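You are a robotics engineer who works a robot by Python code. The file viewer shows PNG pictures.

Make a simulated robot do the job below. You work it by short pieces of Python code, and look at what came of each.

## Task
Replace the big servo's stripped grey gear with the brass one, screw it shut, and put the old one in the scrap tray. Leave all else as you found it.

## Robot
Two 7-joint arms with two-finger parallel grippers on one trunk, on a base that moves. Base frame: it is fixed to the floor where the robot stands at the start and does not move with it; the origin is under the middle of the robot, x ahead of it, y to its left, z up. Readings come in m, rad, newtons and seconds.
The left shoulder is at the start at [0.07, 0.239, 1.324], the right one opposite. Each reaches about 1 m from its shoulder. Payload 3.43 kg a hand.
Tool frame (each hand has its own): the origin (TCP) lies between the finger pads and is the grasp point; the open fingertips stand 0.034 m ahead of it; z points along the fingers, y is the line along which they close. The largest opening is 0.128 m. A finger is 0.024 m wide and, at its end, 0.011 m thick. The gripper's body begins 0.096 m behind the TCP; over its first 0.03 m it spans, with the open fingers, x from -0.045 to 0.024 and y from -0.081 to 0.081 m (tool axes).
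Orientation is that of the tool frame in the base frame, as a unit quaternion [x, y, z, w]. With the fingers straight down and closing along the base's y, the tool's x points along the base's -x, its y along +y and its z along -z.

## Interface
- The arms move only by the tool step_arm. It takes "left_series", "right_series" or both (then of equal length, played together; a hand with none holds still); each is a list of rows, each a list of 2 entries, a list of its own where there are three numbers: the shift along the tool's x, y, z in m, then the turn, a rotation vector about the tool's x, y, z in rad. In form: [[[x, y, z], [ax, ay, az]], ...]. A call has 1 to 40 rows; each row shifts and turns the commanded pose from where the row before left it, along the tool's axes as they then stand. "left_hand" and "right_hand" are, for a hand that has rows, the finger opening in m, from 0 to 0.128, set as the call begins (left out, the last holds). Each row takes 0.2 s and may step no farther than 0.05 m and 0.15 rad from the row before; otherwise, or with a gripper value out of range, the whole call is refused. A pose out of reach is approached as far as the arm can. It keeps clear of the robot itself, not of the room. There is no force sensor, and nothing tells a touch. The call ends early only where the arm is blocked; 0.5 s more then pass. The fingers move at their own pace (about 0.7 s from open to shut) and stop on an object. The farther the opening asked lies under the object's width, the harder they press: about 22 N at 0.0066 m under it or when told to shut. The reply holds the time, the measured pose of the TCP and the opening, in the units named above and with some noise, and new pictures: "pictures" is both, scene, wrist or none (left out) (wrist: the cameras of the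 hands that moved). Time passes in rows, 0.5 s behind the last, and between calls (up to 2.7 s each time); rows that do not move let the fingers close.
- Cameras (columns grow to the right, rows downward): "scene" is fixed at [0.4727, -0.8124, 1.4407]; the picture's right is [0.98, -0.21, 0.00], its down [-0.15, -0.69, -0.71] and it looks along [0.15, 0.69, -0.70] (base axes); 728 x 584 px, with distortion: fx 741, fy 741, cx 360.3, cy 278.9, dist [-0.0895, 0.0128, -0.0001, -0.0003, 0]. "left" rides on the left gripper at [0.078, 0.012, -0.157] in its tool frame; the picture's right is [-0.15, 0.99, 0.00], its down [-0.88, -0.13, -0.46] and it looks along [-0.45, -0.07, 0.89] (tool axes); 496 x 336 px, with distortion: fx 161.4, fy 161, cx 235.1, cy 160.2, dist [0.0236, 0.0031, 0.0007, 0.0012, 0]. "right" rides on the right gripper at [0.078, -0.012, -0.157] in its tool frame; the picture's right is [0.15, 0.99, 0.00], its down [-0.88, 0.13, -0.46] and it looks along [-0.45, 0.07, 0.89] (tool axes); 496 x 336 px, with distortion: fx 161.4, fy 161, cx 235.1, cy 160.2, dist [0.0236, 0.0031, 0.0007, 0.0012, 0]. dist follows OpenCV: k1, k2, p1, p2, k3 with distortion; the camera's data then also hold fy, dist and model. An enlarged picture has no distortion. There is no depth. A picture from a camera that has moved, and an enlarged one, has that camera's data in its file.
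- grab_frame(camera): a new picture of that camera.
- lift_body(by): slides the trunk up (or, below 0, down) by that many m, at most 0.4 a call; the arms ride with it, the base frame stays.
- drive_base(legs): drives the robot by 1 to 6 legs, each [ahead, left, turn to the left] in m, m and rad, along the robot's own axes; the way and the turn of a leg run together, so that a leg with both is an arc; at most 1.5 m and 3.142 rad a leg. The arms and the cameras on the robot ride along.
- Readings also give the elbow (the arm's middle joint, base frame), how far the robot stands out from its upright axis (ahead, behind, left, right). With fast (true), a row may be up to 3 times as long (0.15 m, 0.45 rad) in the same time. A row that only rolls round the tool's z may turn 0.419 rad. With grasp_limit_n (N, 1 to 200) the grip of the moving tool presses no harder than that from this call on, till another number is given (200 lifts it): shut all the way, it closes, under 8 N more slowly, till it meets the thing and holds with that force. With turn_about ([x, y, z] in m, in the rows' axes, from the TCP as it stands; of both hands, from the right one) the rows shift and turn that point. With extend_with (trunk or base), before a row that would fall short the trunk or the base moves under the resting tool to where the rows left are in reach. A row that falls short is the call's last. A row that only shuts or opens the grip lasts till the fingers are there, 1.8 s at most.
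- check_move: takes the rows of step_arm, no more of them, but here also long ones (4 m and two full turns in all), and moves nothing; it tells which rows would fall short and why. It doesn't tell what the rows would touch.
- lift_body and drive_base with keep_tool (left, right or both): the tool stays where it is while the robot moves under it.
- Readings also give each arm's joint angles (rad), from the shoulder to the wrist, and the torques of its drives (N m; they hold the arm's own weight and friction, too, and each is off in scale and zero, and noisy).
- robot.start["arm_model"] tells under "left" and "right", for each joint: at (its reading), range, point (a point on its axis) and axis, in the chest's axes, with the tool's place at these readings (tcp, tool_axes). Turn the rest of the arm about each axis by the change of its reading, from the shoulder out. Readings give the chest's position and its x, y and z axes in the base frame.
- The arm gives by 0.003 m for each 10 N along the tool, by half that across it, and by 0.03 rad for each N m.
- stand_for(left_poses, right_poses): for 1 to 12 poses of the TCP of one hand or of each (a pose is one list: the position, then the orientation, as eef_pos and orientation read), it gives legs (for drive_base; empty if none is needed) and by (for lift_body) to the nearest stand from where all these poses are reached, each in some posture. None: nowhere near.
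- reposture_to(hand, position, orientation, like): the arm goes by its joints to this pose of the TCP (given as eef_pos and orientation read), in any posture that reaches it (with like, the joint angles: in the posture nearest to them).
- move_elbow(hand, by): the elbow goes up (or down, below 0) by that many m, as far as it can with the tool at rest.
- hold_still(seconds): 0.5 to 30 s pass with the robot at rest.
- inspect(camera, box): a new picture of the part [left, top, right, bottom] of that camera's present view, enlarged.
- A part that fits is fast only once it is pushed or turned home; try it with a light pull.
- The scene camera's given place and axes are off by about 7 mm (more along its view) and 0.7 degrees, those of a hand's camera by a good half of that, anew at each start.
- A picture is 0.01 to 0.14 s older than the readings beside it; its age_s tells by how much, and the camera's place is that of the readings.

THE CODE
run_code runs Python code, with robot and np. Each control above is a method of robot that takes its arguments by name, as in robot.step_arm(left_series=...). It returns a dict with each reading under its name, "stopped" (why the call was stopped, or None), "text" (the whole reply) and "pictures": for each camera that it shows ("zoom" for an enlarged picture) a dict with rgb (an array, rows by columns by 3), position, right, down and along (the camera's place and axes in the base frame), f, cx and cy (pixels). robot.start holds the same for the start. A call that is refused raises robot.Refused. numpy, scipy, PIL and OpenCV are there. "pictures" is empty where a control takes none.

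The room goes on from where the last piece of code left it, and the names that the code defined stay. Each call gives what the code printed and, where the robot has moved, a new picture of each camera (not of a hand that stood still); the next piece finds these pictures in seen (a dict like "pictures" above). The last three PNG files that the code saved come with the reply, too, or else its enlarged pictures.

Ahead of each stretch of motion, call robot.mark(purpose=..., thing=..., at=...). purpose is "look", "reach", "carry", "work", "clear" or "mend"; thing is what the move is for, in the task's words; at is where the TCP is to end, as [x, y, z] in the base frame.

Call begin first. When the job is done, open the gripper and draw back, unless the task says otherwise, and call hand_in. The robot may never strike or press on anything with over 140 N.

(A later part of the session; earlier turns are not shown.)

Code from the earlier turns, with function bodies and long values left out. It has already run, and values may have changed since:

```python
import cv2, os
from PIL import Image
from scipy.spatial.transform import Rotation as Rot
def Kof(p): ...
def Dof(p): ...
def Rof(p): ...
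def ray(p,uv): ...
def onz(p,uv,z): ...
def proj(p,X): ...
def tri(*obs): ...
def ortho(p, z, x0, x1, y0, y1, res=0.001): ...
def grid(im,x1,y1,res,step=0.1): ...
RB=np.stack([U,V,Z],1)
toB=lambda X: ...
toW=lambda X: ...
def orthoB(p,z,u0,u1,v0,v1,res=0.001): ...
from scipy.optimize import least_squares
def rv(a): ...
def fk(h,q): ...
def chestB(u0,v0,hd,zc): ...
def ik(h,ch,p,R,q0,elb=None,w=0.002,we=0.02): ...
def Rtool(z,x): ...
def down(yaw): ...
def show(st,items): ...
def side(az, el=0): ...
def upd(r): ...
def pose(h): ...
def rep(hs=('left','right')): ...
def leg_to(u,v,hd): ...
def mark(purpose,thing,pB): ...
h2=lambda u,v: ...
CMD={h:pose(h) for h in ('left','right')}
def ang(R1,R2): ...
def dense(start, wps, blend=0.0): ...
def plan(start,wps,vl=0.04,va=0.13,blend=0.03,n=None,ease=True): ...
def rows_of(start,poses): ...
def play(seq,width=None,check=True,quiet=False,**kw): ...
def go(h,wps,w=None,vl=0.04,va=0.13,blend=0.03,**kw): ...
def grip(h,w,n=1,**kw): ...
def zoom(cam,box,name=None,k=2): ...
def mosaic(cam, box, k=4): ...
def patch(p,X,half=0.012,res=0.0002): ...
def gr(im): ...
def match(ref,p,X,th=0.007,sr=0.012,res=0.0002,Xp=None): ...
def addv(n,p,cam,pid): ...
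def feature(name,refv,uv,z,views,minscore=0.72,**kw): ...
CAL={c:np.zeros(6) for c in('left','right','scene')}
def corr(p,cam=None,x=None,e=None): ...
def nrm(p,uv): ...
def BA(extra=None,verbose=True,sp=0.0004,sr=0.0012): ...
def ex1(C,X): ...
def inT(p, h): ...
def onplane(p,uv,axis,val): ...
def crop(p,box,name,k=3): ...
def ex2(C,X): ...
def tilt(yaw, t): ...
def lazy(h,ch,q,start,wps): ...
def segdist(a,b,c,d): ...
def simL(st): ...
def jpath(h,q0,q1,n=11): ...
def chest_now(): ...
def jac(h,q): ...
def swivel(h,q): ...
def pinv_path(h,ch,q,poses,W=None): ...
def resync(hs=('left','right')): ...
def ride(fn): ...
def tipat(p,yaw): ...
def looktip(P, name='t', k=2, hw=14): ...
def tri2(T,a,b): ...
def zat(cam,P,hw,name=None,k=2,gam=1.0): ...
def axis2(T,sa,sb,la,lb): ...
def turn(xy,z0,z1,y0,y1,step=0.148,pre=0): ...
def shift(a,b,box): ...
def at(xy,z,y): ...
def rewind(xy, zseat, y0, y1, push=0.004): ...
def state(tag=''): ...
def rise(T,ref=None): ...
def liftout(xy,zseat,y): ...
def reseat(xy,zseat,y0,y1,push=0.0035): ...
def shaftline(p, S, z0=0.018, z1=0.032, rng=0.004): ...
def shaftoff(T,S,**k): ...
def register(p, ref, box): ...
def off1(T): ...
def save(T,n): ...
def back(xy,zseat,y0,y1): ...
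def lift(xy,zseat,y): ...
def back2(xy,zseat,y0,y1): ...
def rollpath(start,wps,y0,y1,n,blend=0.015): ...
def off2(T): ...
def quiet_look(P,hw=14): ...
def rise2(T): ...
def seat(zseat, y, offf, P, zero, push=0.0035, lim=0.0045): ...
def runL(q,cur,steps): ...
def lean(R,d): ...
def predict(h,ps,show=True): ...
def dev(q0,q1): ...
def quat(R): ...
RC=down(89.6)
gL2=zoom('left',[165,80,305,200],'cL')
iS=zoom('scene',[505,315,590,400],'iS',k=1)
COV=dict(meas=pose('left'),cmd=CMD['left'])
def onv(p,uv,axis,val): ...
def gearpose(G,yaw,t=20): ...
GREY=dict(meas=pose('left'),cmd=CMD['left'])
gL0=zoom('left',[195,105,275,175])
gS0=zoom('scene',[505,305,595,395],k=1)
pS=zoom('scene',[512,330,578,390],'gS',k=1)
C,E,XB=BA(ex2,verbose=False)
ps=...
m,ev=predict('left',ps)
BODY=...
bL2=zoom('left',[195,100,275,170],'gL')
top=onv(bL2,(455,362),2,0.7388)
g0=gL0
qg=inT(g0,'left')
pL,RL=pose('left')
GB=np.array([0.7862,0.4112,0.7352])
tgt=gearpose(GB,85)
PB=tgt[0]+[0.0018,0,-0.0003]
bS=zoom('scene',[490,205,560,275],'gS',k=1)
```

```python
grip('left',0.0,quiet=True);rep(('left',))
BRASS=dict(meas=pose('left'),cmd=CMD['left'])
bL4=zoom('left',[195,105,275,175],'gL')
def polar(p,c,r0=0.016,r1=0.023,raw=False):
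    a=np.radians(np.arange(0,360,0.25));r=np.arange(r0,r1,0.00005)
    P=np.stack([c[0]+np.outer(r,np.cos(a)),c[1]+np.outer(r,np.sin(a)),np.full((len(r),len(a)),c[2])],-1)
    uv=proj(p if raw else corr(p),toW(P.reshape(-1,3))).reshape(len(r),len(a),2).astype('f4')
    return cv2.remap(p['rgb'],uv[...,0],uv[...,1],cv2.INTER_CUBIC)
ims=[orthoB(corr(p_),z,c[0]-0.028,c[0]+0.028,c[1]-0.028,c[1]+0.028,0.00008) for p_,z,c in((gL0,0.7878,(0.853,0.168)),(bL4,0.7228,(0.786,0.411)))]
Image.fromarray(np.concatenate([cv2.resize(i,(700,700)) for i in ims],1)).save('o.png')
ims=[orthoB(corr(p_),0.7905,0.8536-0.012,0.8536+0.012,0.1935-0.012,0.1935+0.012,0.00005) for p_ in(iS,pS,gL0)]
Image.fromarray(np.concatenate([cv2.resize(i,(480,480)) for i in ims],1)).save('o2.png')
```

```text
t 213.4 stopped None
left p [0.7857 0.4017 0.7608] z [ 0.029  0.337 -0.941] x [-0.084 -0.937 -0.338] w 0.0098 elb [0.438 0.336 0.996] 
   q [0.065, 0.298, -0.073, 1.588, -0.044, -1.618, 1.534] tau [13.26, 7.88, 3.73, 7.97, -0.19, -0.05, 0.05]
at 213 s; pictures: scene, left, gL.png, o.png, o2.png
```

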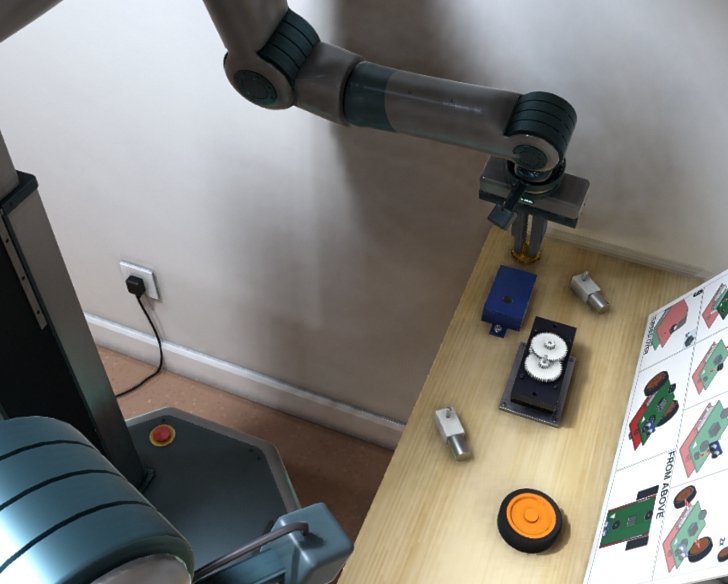

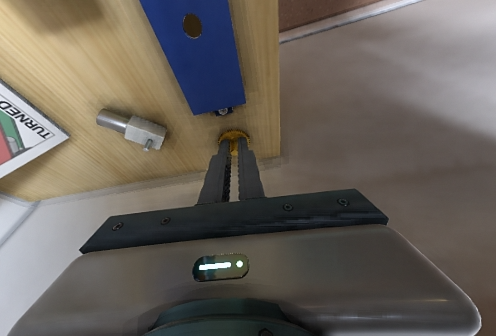

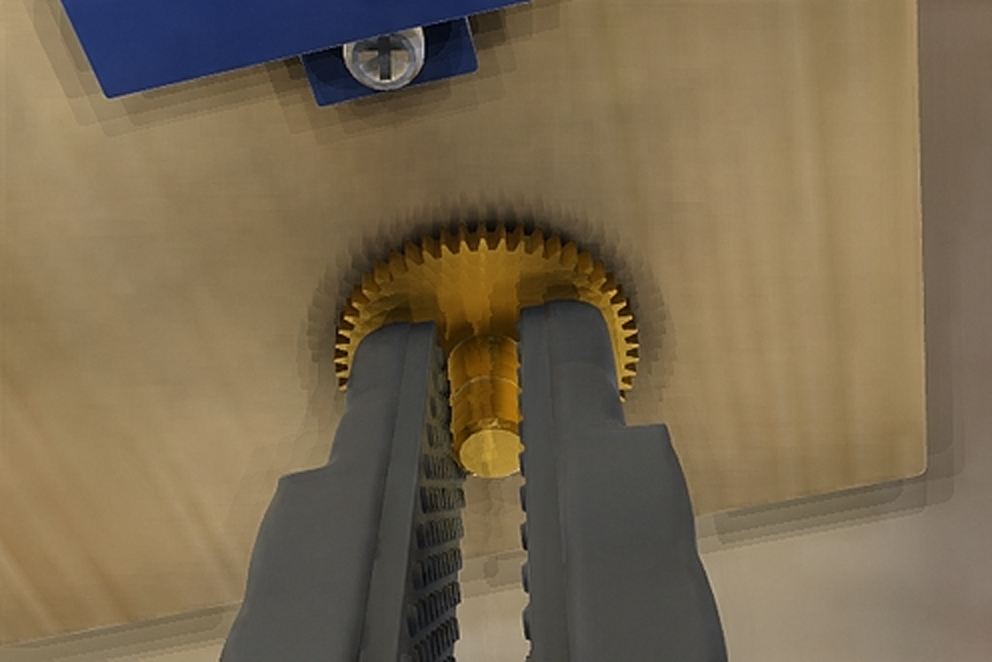

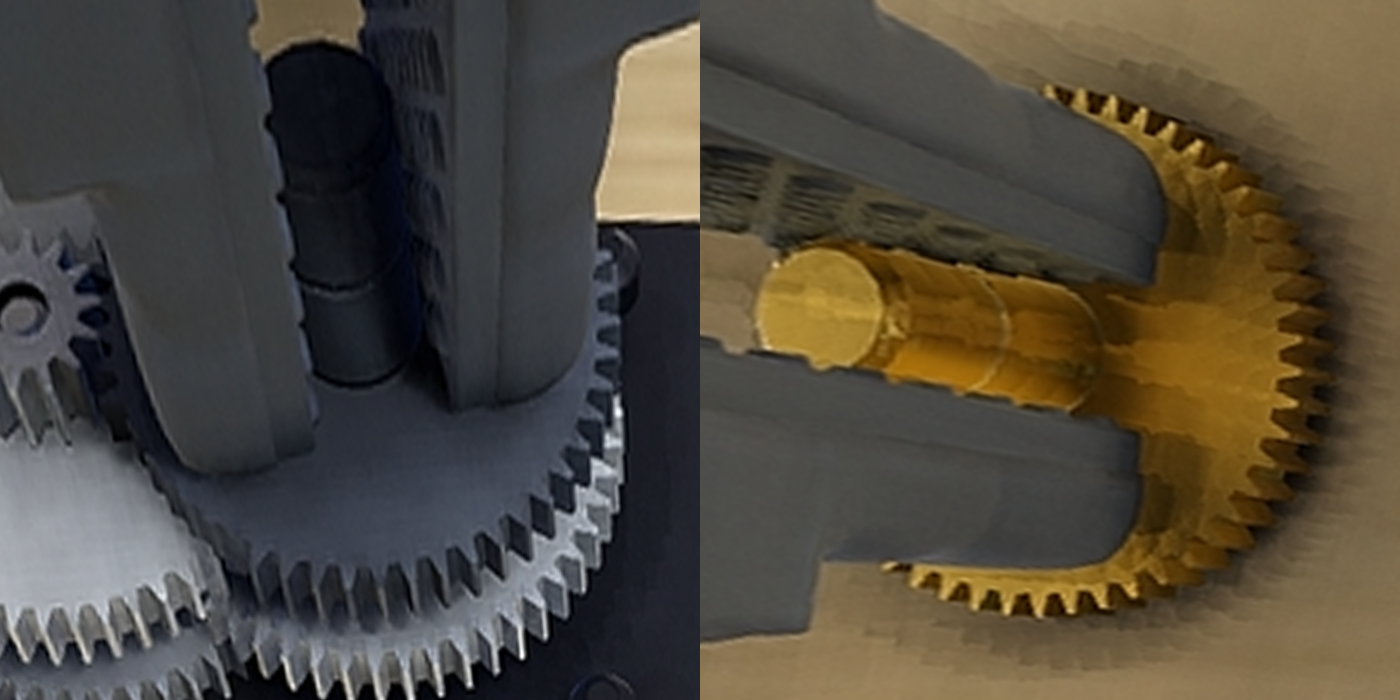

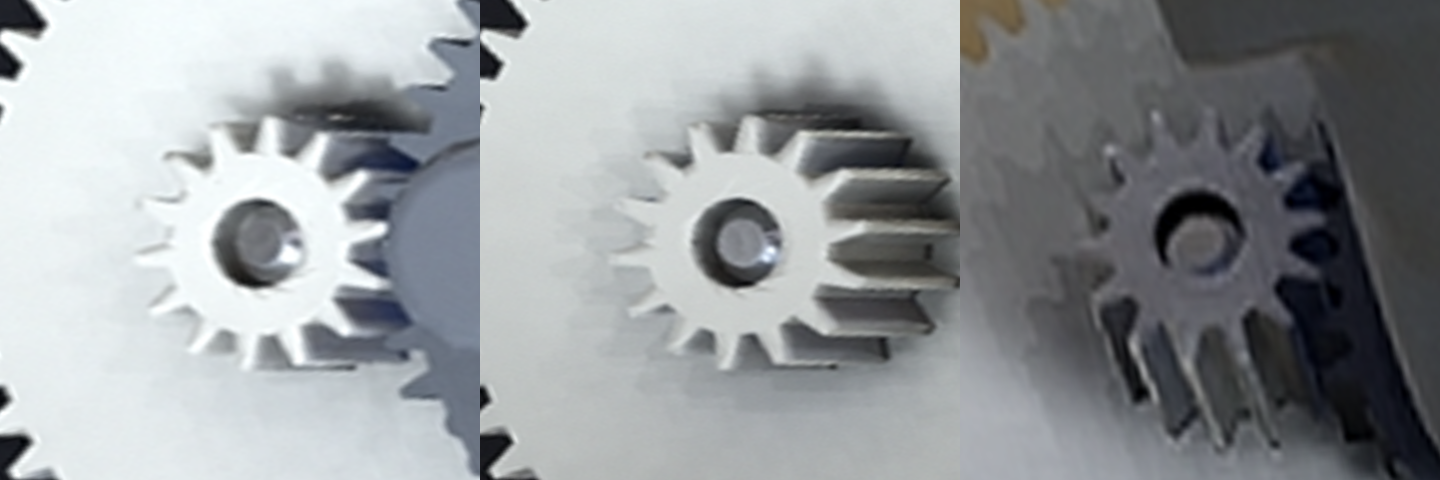

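```python
def fitgear(p,c0,arc=None,N=None,rng=0.0015):
    best=None
    for du in np.arange(-rng,rng+1e-6,0.00025):
        for dv in np.arange(-rng,rng+1e-6,0.00025):
            c=np.array(c0)+[du,dv,0];im=polar(p,c,0.0197,0.0206).astype('f4').sum(2).mean(0)
            im=np.log(im+30);im=im-cv2.GaussianBlur(np.tile(im,3)[None],(0,0),20)[0][1440:2880];a=np.radians(np.arange(0,360,0.25))
            m=np.ones(1440,bool) if arc is None else ((np.degrees(a)-arc[0])%360<arc[1]-arc[0])
            for n in ([N] if N else range(46,58)):
                F=(im*np.exp(-1j*n*a))[m].mean()
                if best is None or abs(F)>best[0]: best=(abs(F),n,c,np.degrees(-np.angle(F))/n)
    return best
print(fitgear(bL2,(0.786,0.411,0.7228),rng=0.001))
print(fitgear(bS,(0.7855,0.4125,0.7228),rng=0.001))
# both gears seen with the same camera pose
bb=dict(bL4)
for k in('position','right','down','along'): bb[k]=gL0[k]
both=np.concatenate([gL0['rgb'][200:480,320:660],bL4['rgb'][200:480,320:660]],0)
Image.fromarray((255*(cv2.resize(both,None,fx=3,fy=2,interpolation=cv2.INTER_CUBIC)/255.)**0.7).astype('u1')).save('o.png')
pa=np.concatenate([polar(p_,(0.8542,0.1672,0.7878),0.015,0.025)[::-1,440:1200] for p_ in(gL0,bb)],0)
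Image.fromarray((255*(cv2.resize(pa,None,fx=2,fy=1.5,interpolation=cv2.INTER_CUBIC)/255.)**0.7).astype('u1')).save('o2.png')
```

```text
(np.float64(0.23179727872910952), 51, array([0.7863, 0.412 , 0.7228]), np.float64(-2.810235030441924))
(np.float64(0.08611478638946049), 51, array([0.7855, 0.413 , 0.7228]), np.float64(-2.62511418262612))
at 213 s; pictures: o.png, o2.png
```

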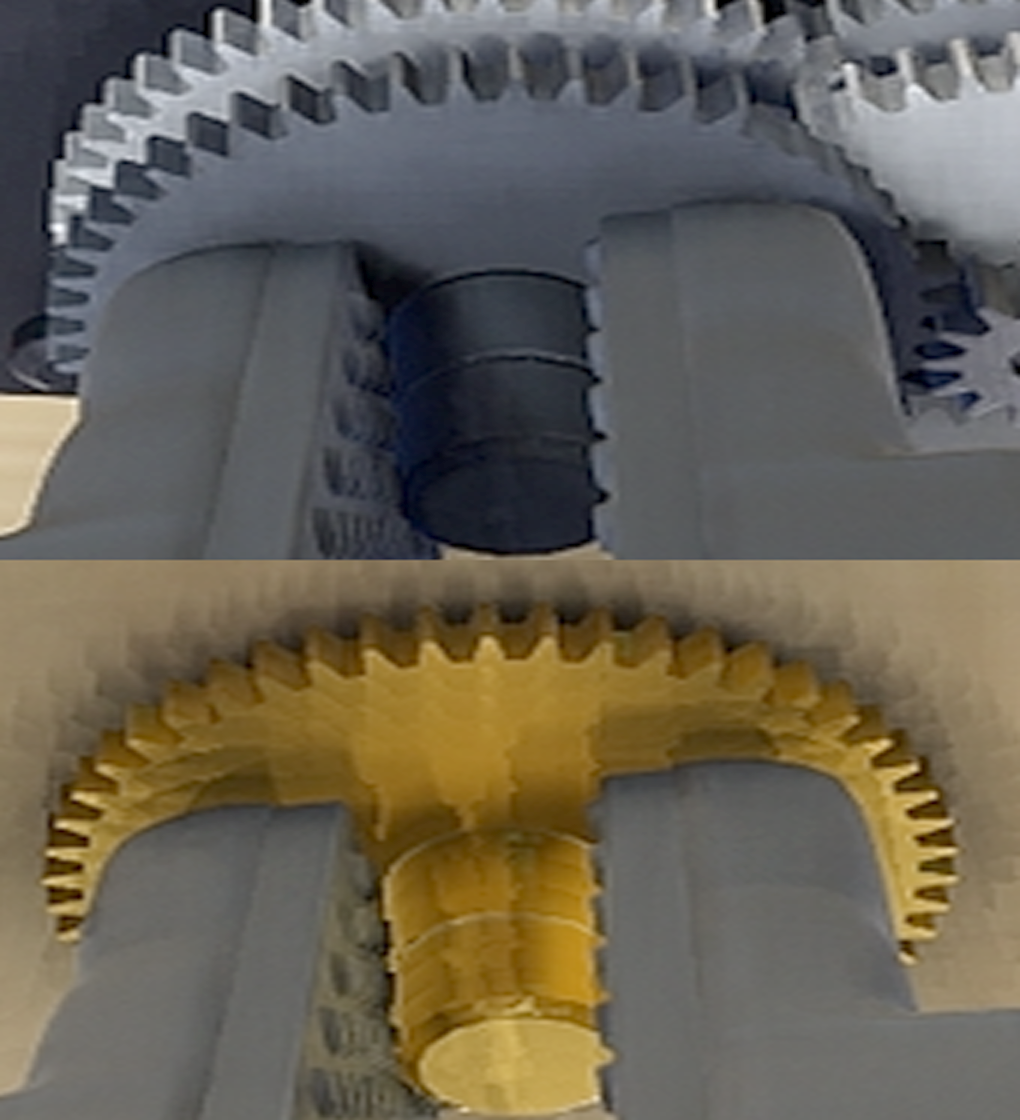

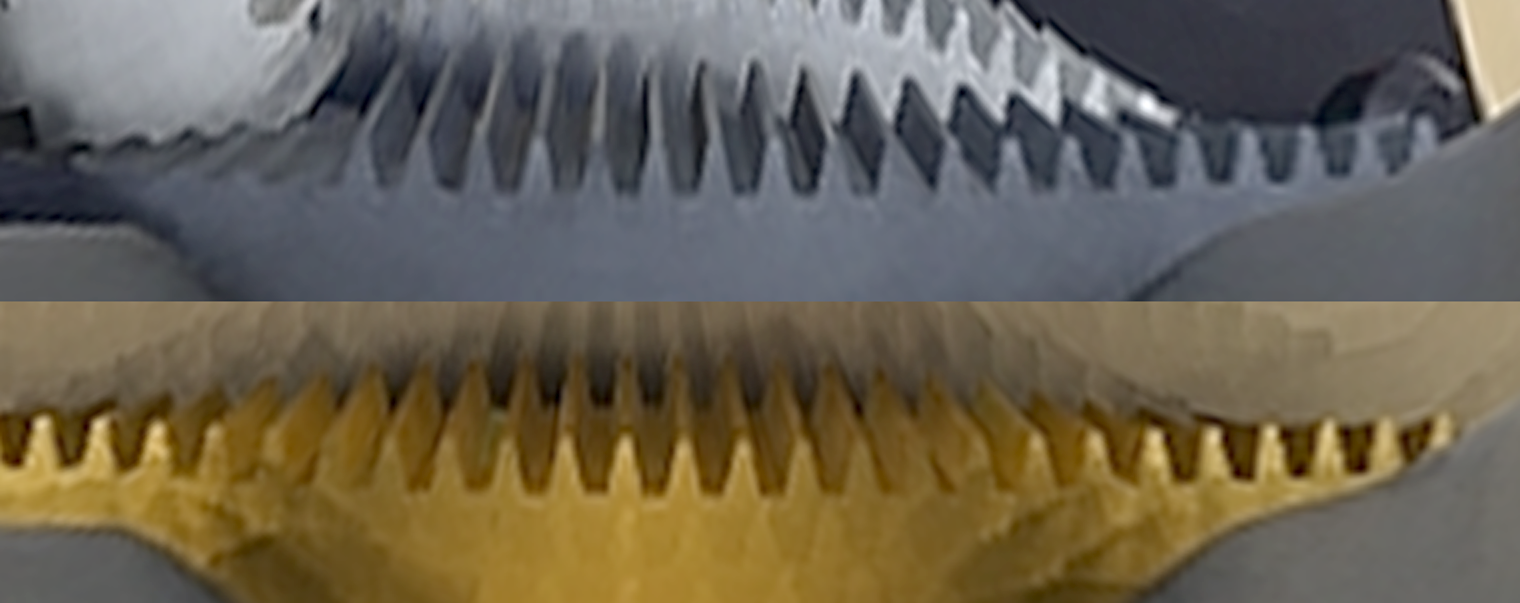

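```python
pg,Rg=GREY['meas'];AX=pg+Rg@[0,0,0.0275];print(AX)
def about(P,R,ax,deg):
    T=rv([0,0,np.radians(deg)]);return (ax+T@(P-ax),T@R)
GT=np.array([0.8533,0.1668,0.7992])
c=CMD['left']
ps=plan(c,[(c[0]+[0,-0.004,0.045],c[1]),gearpose([0.81,0.31,0.825],62),gearpose(GT+[0,0.01,0.032],14),gearpose(GT+[0,0,0.0155],11.5)],blend=0.025,vl=0.04,va=0.135)
m,ev=predict('left',ps);print([(p+R@[0,0,0.0275]).round(3) for p,R in ps]);print('hand v max',max((BODY@R.T+p)[:,1].max() for p,R in ps))
mark('carry','brass gear',gearpose(GT,11.5)[0])
if m>0.03 and ev<0.375: play({'left':ps})
hL=zoom('left',[195,100,275,170],'gL');hS=zoom('scene',[505,305,595,395],'gS',k=1)
```

```text
[0.852  0.1673 0.7995]
left end [ 0.21  0.35 -0.59  1.85  0.16 -1.59  0.83] sw 32 margins [1.23 0.7  1.97 0.61 2.7  0.19 1.47] elbow v max 0.346 end [0.49 0.34 1.01]
[array([0.788, 0.409, 0.754]), array([0.791, 0.394, 0.786]), array([0.798, 0.363, 0.801]), array([0.805, 0.331, 0.815]), array([0.812, 0.303, 0.825]), array([0.819, 0.283, 0.826]), array([0.826, 0.262, 0.827]), array([0.833, 0.241, 0.828]), array([0.84 , 0.22 , 0.829]), array([0.846, 0.199, 0.83 ]), array([0.852, 0.178, 0.827]), array([0.853, 0.167, 0.815])]
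hand v max 0.43531644316722384
left rows 12 err mm [-0.5  0.3  1.7] rot [ 0.0032 -0.0005 -0.0003]
t 217.0 stopped None
left p [0.8436 0.1652 0.8422] z [ 0.336  0.071 -0.939] x [-0.921 -0.186 -0.343] w 0.0098 elb [0.494 0.346 1.012] 
   q [0.211, 0.36, -0.595, 1.869, 0.162, -1.593, 0.833] tau [17.04, 4.06, 4.95, 8.37, -0.13, 0.19, -0.03]
at 217 s; pictures: scene, left, gL.png, gS.png
```

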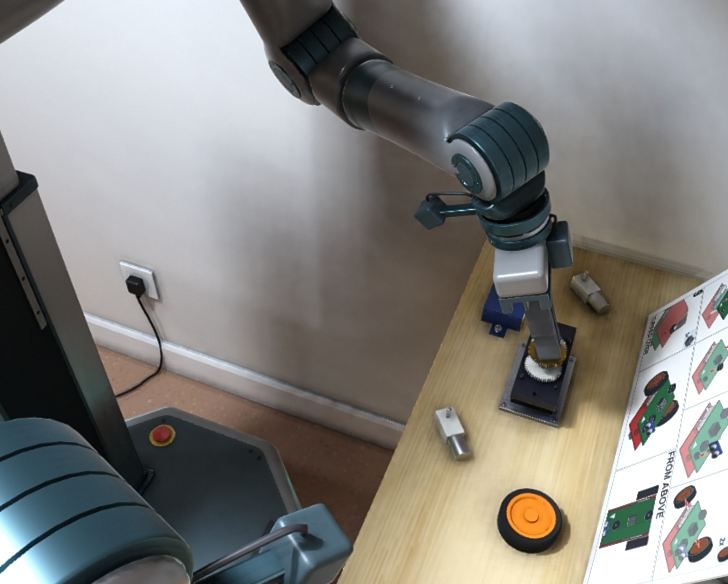

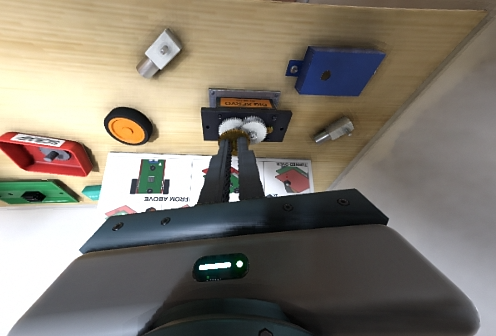

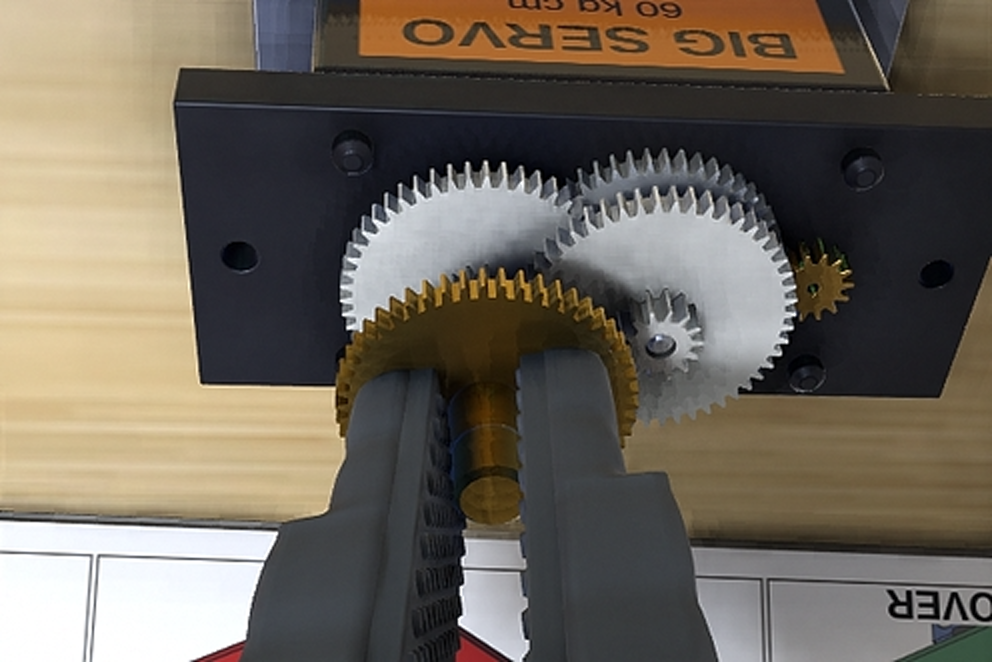

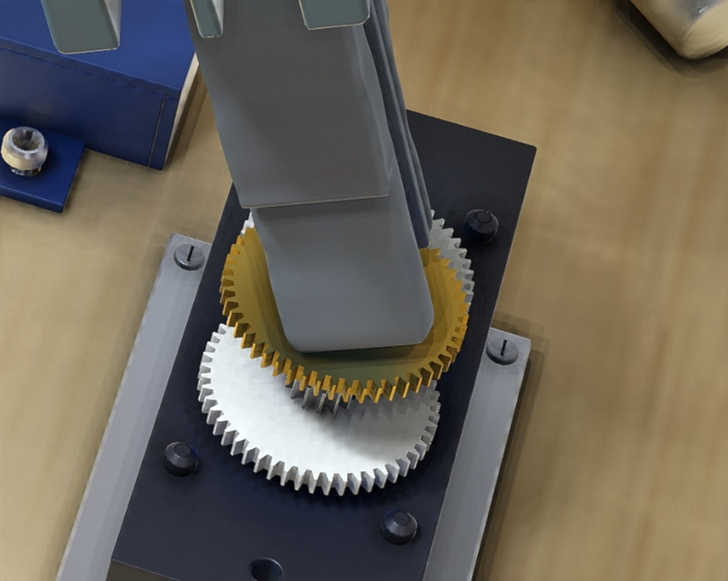

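```python
REFG=corr(gL0)
FE=[toB(onz(REFG,uv,z)) for uv,z in [((231,260),0.7688),((952,313),0.7688),((359,163),0.772),((888,208),0.772),((812,408),0.772),((175,96),0.7688),((181,386),0.7688),((943,435),0.7688),((830,322),0.774),((700,235),0.7832),((800,290),0.7832),((680,180),0.7755),((790,70),0.745),((450,35),0.745)]]
def relpose(p,ref,FE,th=0.004,verbose=False,minsc=0.7):
    q=corr(p);ob=[]
    for X in FE:
        m=match(ref,q,X,th=th,sr=0.004,res=0.0001)
        if m and m[1]>minsc: ob.append((X,m[0],m[1]))
    def cam(x):
        c=dict(q);c['position']=q['position']+toW(x[:3]);R=rv(toW(x[3:]))@Rof(q);c['right'],c['down'],c['along']=R.T;return c
    def f(x):
        c=cam(x);return np.concatenate([(proj(c,toW(np.array([o[0] for o in ob])))-np.array([o[1] for o in ob])).ravel()/0.6,x[:3]/0.002,x[3:]/0.003])
    s=least_squares(f,np.zeros(6),loss='soft_l1',x_scale=0.001)
    if verbose: print('  n',len(ob),'corr',(s.x*1000).round(1),'res px',np.abs(s.fun[:-6]*0.6).max().round(1))
    return cam(s.x)
def camxf(c0,c1,X):  # where a point X fixed to camera c0 is when the camera is c1 (bench axes)
    return toB(c1['position']+Rof(c1)@Rof(c0).T@(toW(X)-c0['position']))
g=fitgear(gL0,(0.8542,0.1672,0.7878),arc=(160,290),N=51,rng=0.001);print(g)
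bb=dict(bL4)
for k in('position','right','down','along'): bb[k]=gL0[k]
b=fitgear(bb,(0.8542,0.1672,0.7878),arc=(100,290),N=51,rng=0.001);print(b)
GC=np.array([0.8542,0.1672,0.7878])
def gearoff(p):
    c=relpose(p,REFG,FE,verbose=True);X=camxf(REFG,c,GC+[0,0,-0.004]);Rr=Rot.from_matrix(RB.T@Rof(c)@Rof(REFG).T@RB).as_rotvec()
    print('  gear bore offset mm',((X-GC+[0,0,0.004])*1000).round(2),'turn deg',np.degrees(Rr).round(2));return X-GC+[0,0,0.004]
d=gearoff(hL)
print('scene: grey seated',fitgear(gS0,(0.8532,0.1684,0.7878),arc=(150,300),N=51,rng=0.001))
print('edges',[onv(hS,uv,1,0.1684)[0].round(4) for uv in[(221,280),(468,320)]],[onv(gS0,uv,1,0.1684)[0].round(4) for uv in[(205,345),(451,380)]])
pin=onv(pS,(374,252),1,0.1684);print('pin top',pin)
```

```text
(np.float64(0.19947823736868225), 51, array([0.8549, 0.1677, 0.7878]), np.float64(2.7225202988255175))
(np.float64(0.22927127920114698), 51, array([0.8552, 0.1674, 0.7878]), np.float64(-2.252700802938257))
  n 13 corr [ 0.6 -1.5 -0.4  1.8 -1.9  1.3] res px 2.0
  gear bore offset mm [-0.18 -0.16 16.18] turn deg [ 0.03  0.02 -3.77]
scene: grey seated (np.float64(0.1977448099750679), 51, array([0.8534, 0.1674, 0.7878]), np.float64(1.1397866188525223))
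edges [np.float64(0.8318), np.float64(0.8741)] [np.float64(0.832), np.float64(0.8744)]
pin top [0.8534 0.1684 0.7939]
at 217 s; pictures: none, as the robot has not moved
```

```python
c=CMD['left'];mark('work','brass gear',gearpose(GT,11.5)[0])
play({'left':[(c[0]+[0.0002,0.0003,-z],c[1]) for z in(0.002,0.004,0.006,0.008,0.0095)]})
hL=zoom('left',[195,100,275,170],'gL');hS=zoom('scene',[505,305,595,395],'gS',k=1);d=gearoff(hL)
```

```text
left rows 5 err mm [-0.9 -1.   2. ] rot [ 0.0017 -0.0011 -0.0026]
t 218.2 stopped None
left p [0.8434 0.1642 0.833 ] z [ 0.336  0.069 -0.939] x [-0.921 -0.184 -0.343] w 0.0098 elb [0.487 0.344 1.009] 
   q [0.204, 0.356, -0.599, 1.847, 0.152, -1.564, 0.833] tau [15.16, 3.06, 3.92, 7.75, 0.0, 0.08, 0.02]
  n 12 corr [-0.1 -0.2 -0.1  1.8 -1.1  2.5] res px 1.5
  gear bore offset mm [-0.2   0.21  6.48] turn deg [ 0.04 -0.07 -3.76]
at 218 s; pictures: scene, left, gL.png, gS.png
```

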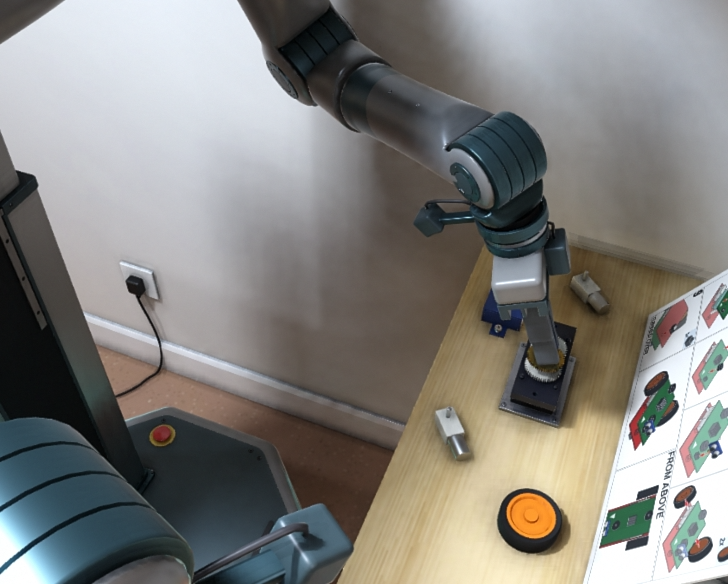

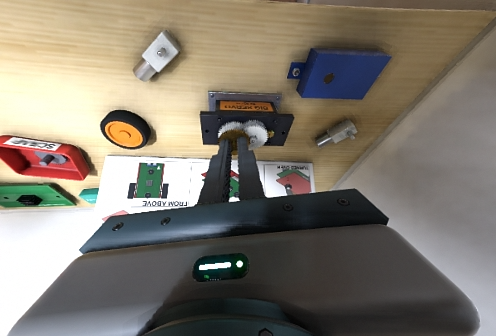

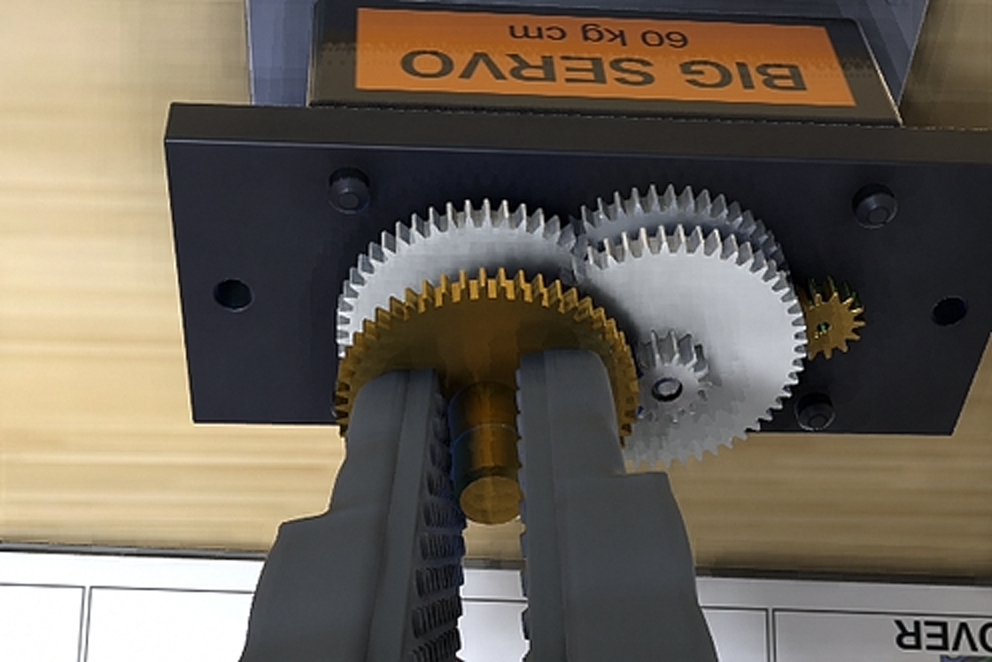

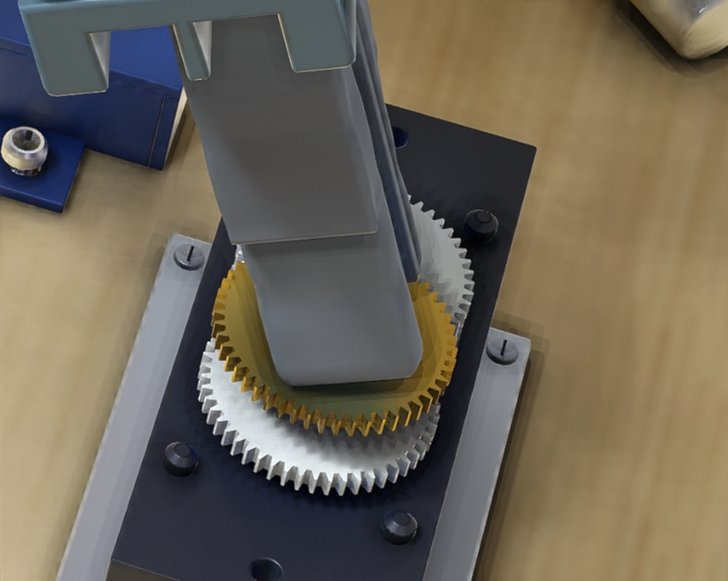

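```python
c=CMD['left']
play({'left':[(c[0]+[0,0,-z],c[1]) for z in(0.0015,0.003,0.0045,0.006,0.0078)]})
hL=zoom('left',[195,100,275,170],'gL');hS=zoom('scene',[505,305,595,395],'gS',k=1);d=gearoff(hL)
```

```text
left rows 5 err mm [-2.4  0.3  1.4] rot [ 0.0009  0.0007 -0.0027]
t 219.5 stopped None
left p [0.8418 0.1655 0.8246] z [ 0.335  0.068 -0.94 ] x [-0.922 -0.185 -0.342] w 0.0098 elb [0.49  0.345 1.006] 
   q [0.199, 0.354, -0.599, 1.831, 0.15, -1.543, 0.831] tau [13.22, 4.44, 4.03, 6.38, 0.05, -0.22, 0.03]
  n 11 corr [ 1.8 -0.2  0.2  3.6 -0.5  3.4] res px 1.3
  gear bore offset mm [-0.18  0.26 -0.08] turn deg [ 0.06 -0.01 -3.75]
at 219 s; pictures: scene, left, gL.png, gS.png
```

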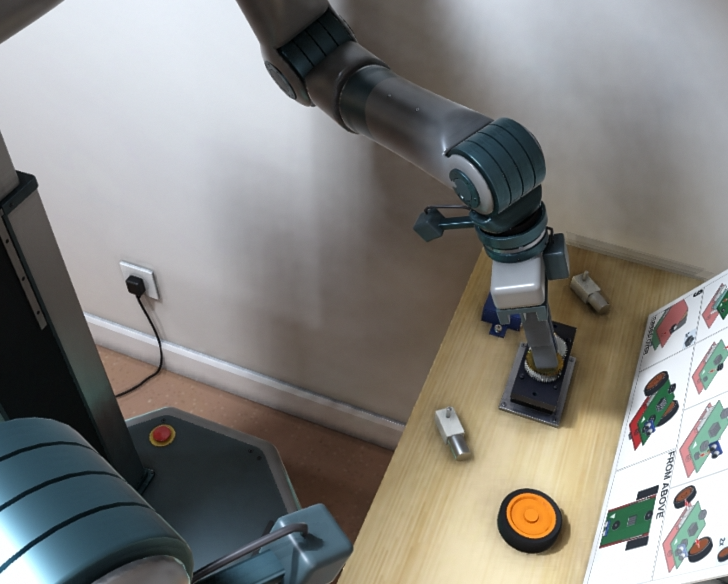

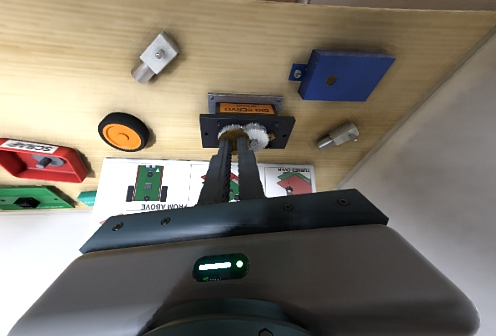

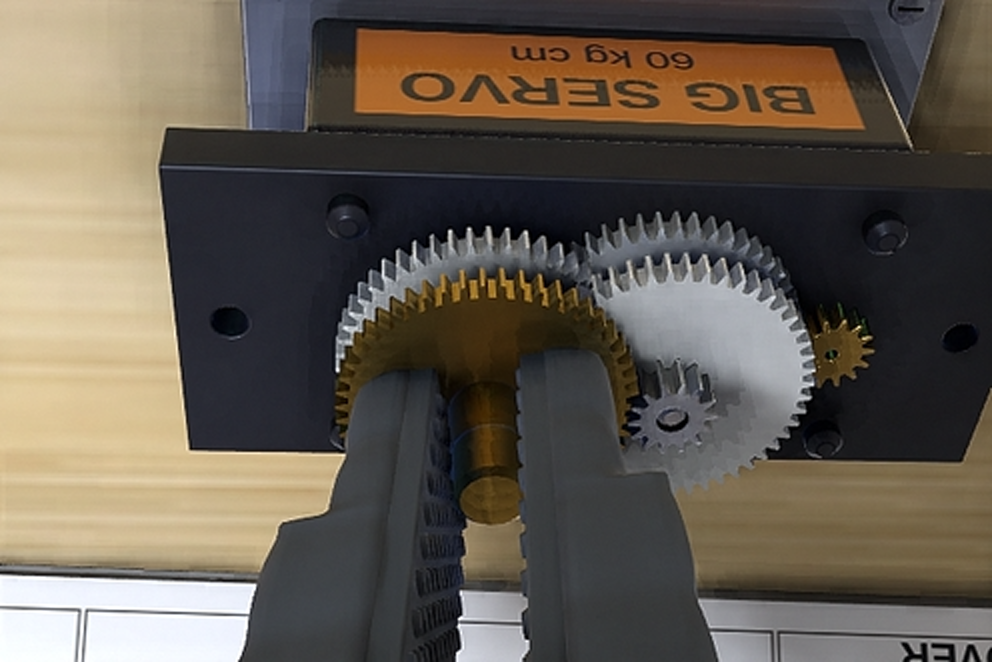

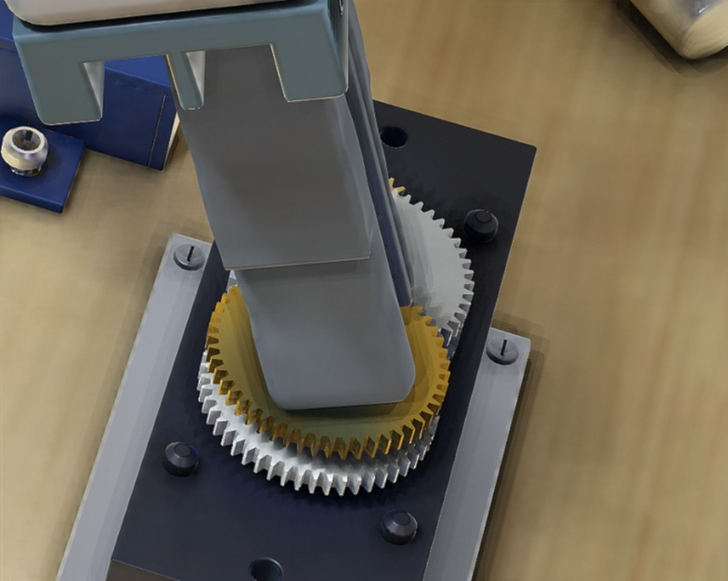

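```python
c=CMD['left'];mark('clear','brass gear',c[0]+[0,0,0.03])
play({'left':[(c[0]+[0,0,0.001],c[1])]*2+[(c[0]+[0,0,0.012],c[1]),(c[0]+[0,0,0.03],c[1])]},{'left':0.024},quiet=True)
pc=COV['meas'][0]
ps=plan(CMD['left'],[gearpose([0.835,0.215,0.835],45),(np.array([0.793,0.295,0.835]),lean(RC,4)),(pc+[0.0005,0,0.03],RC)],blend=0.02)
m,ev=predict('left',ps);print([(p+R@[0,0,0.034]).round(3) for p,R in ps])
mark('reach','servo cover',pc)
if m>0.03 and ev<0.375: play({'left':ps},{'left':0.066})
cL2=zoom('left',[165,70,305,200],'cL');iS2=zoom('scene',[505,315,590,400],'iS',k=1)
print('brass vs grey shaft top px',shift(iS,iS2,(320,205,405,330)))
```

```text
left end [ 0.1   0.16  0.06  1.69  0.16 -1.79  1.52] sw 12 margins [1.24 0.56 1.99 0.62 2.7  0.15 1.47] elbow v max 0.34 end [0.45 0.28 0.98]
[array([0.854, 0.173, 0.822]), array([0.85 , 0.183, 0.824]), array([0.846, 0.193, 0.825]), array([0.842, 0.203, 0.827]), array([0.838, 0.213, 0.828]), array([0.833, 0.224, 0.826]), array([0.826, 0.235, 0.822]), array([0.82 , 0.247, 0.818]), array([0.814, 0.258, 0.814]), array([0.809, 0.269, 0.81 ]), array([0.803, 0.28 , 0.806]), array([0.797, 0.291, 0.802]), array([0.791, 0.301, 0.773]), array([0.788, 0.305, 0.755])]
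left rows 14 err mm [-1.7  0.7  0.2] rot [0.0009 0.0018 0.0024]
t 224.5 stopped None
left p [0.786  0.3055 0.7896] z [-0.002  0.001 -1.   ] x [-0.005 -1.    -0.001] w 0.066 elb [0.443 0.286 0.984] 
   q [0.086, 0.164, 0.061, 1.7, 0.164, -1.792, 1.522] tau [14.6, 5.87, 2.14, 8.08, -0.01, 0.03, 0.01]
brass vs grey shaft top px (array([ 1.06, -0.91]), 0.47)
at 224 s; pictures: scene, left, cL.png, iS.png
```

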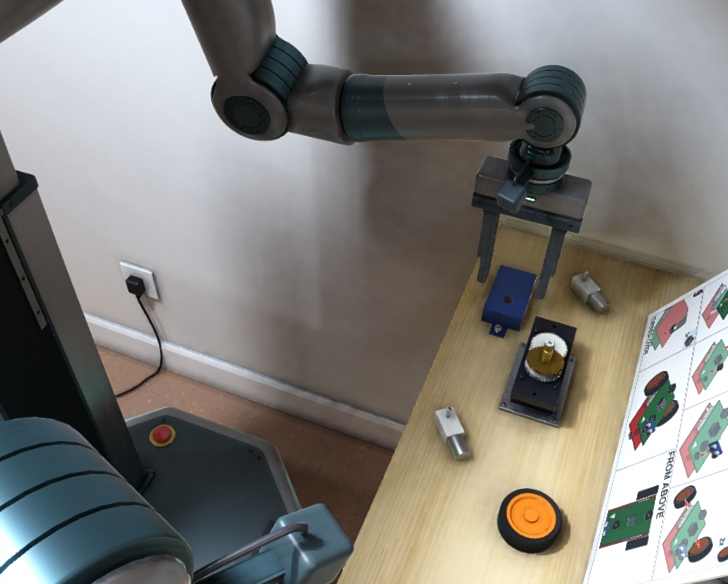

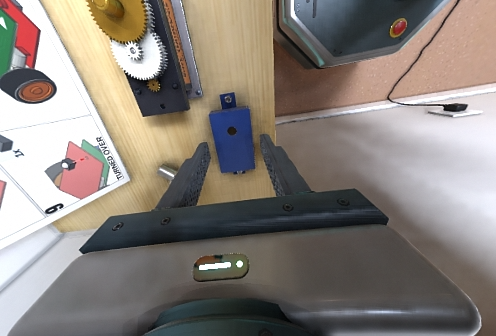

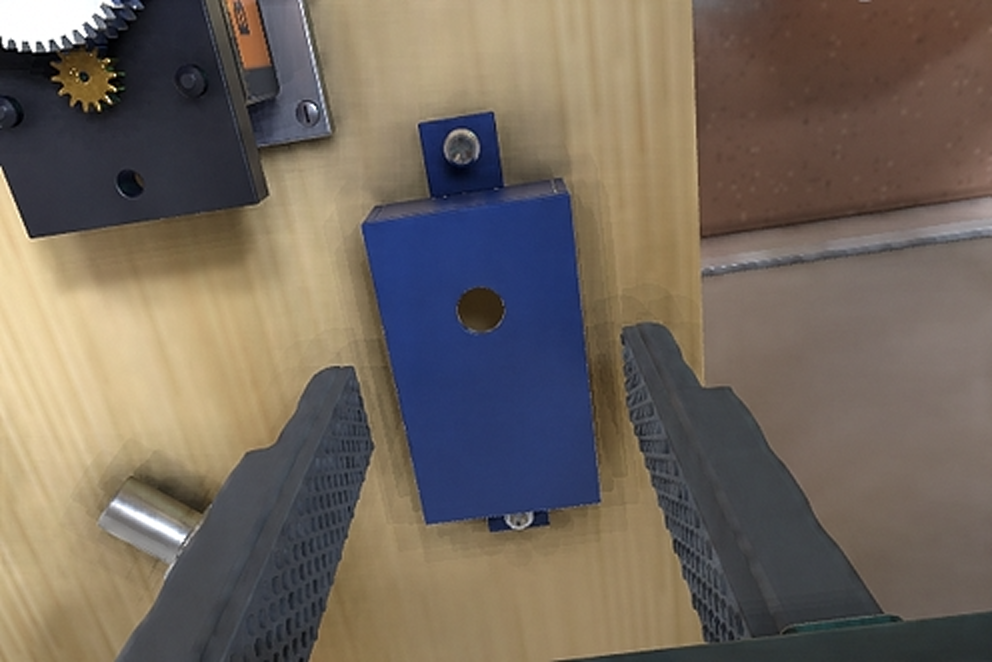

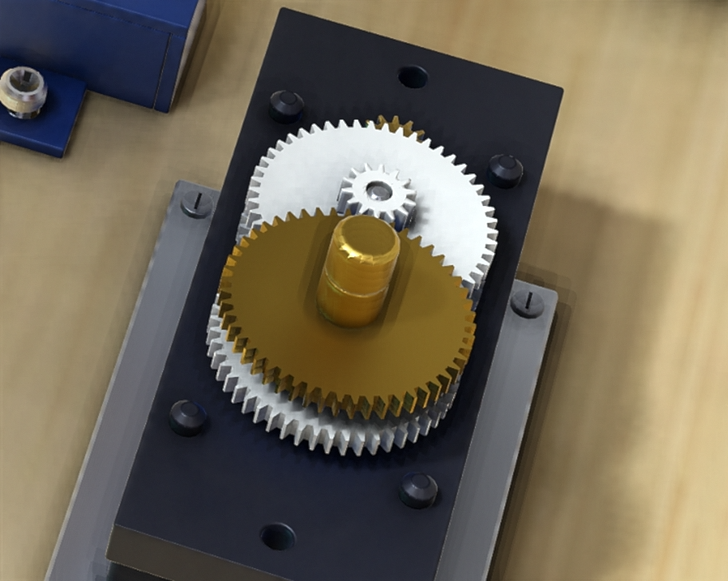

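```python
pL,RL=pose('left');q=inT(cL2,'left');zt_=pL[2]-0.7441
Cn=np.array([onplane(q,uv,2,zt_) for uv in[(363,224),(569,195),(600,502),(426,525)]]);print(Cn,Cn.mean(0),'yaw',np.degrees(np.arctan2(*(Cn[0]+Cn[1]-Cn[2]-Cn[3])[[1,0]])))
q=inT(gL2,'left');C0=np.array([onplane(q,uv,2,0.0153) for uv in[(331,215),(591,177),(627,550),(414,577)]]);print(C0.mean(0),np.degrees(np.arctan2(*(C0[0]+C0[1]-C0[2]-C0[3])[[1,0]])))
dd=RL@((Cn.mean(0)-C0.mean(0))*[1,1,0]);print(dd)
c=CMD['left'];PC2=c[0]+dd;PC2[2]=0.7597
go('left',[(PC2,RC)],vl=0.012,quiet=True)
grip('left',0.0)
cL3=zoom('left',[165,80,305,200],'cL')
print('in-hand shift px',shift(gL2,cL3,(320,150,610,360)))
```

```text
[[ 0.0436 -0.0265  0.0455]
 [ 0.043   0.0245  0.0455]
 [-0.0438  0.0242  0.0455]
 [-0.0441 -0.0272  0.0455]] [-0.0003 -0.0012  0.0455] yaw 0.3345745088027665
[0.0007 0.0007 0.0153] 0.12816122991091727
[ 0.002  0.001 -0.   ]
left rows 1 err mm [-2.5 -0.6  0. ] rot [0.0019 0.0035 0.0024]
t 226.7 stopped None
left p [0.7872 0.3052 0.7597] z [-0.004  0.002 -1.   ] x [-0.005 -1.    -0.002] w 0.0511 elb [0.449 0.281 0.984] 
   q [0.086, 0.157, 0.056, 1.614, 0.152, -1.707, 1.51] tau [15.35, 4.43, 2.0, 8.73, 0.04, -0.1, 0.02]
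in-hand shift px (array([-0.73,  7.59]), 0.21)
at 227 s; pictures: scene, left, cL.png
```

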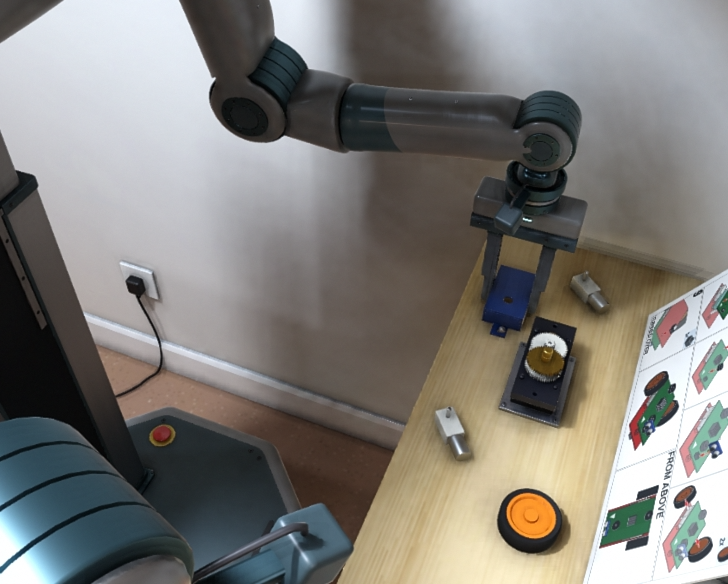

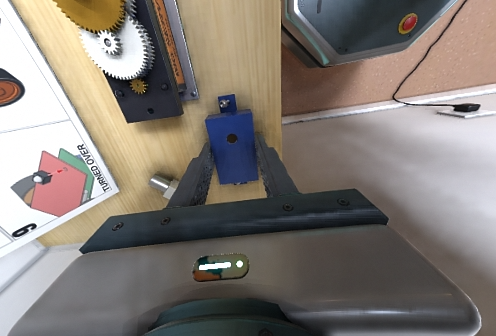

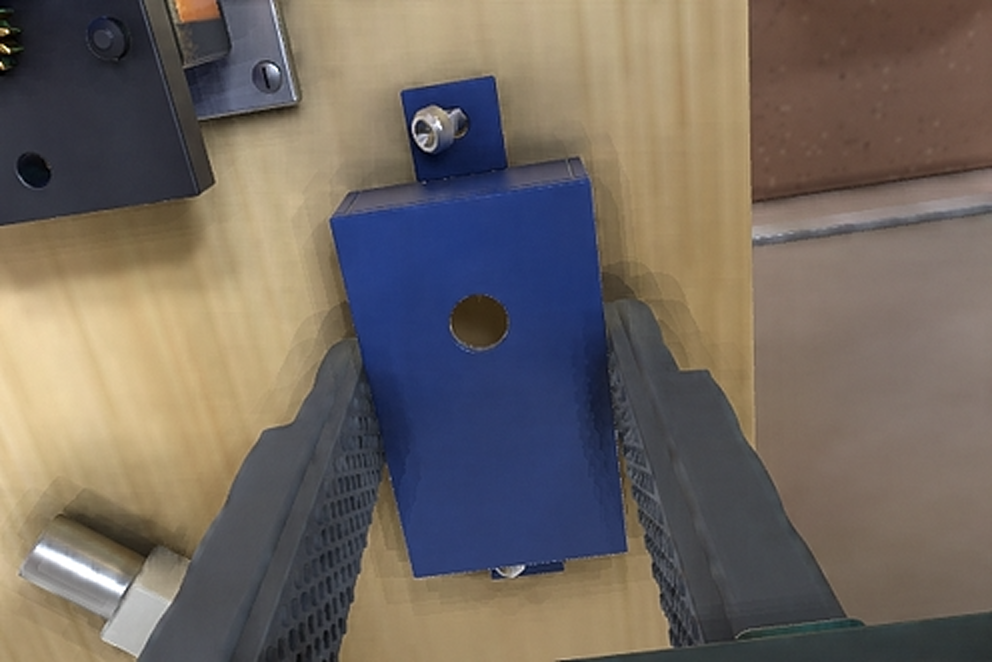

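```python
k1=zoom('left',[210,90,242,114],'k1');k2=zoom('scene',[486,318,512,342],'k2',k=1);k3=zoom('left',[222,172,254,194],'k3')
```

```text
at 227 s; pictures: k1.png, k2.png, k3.png
```

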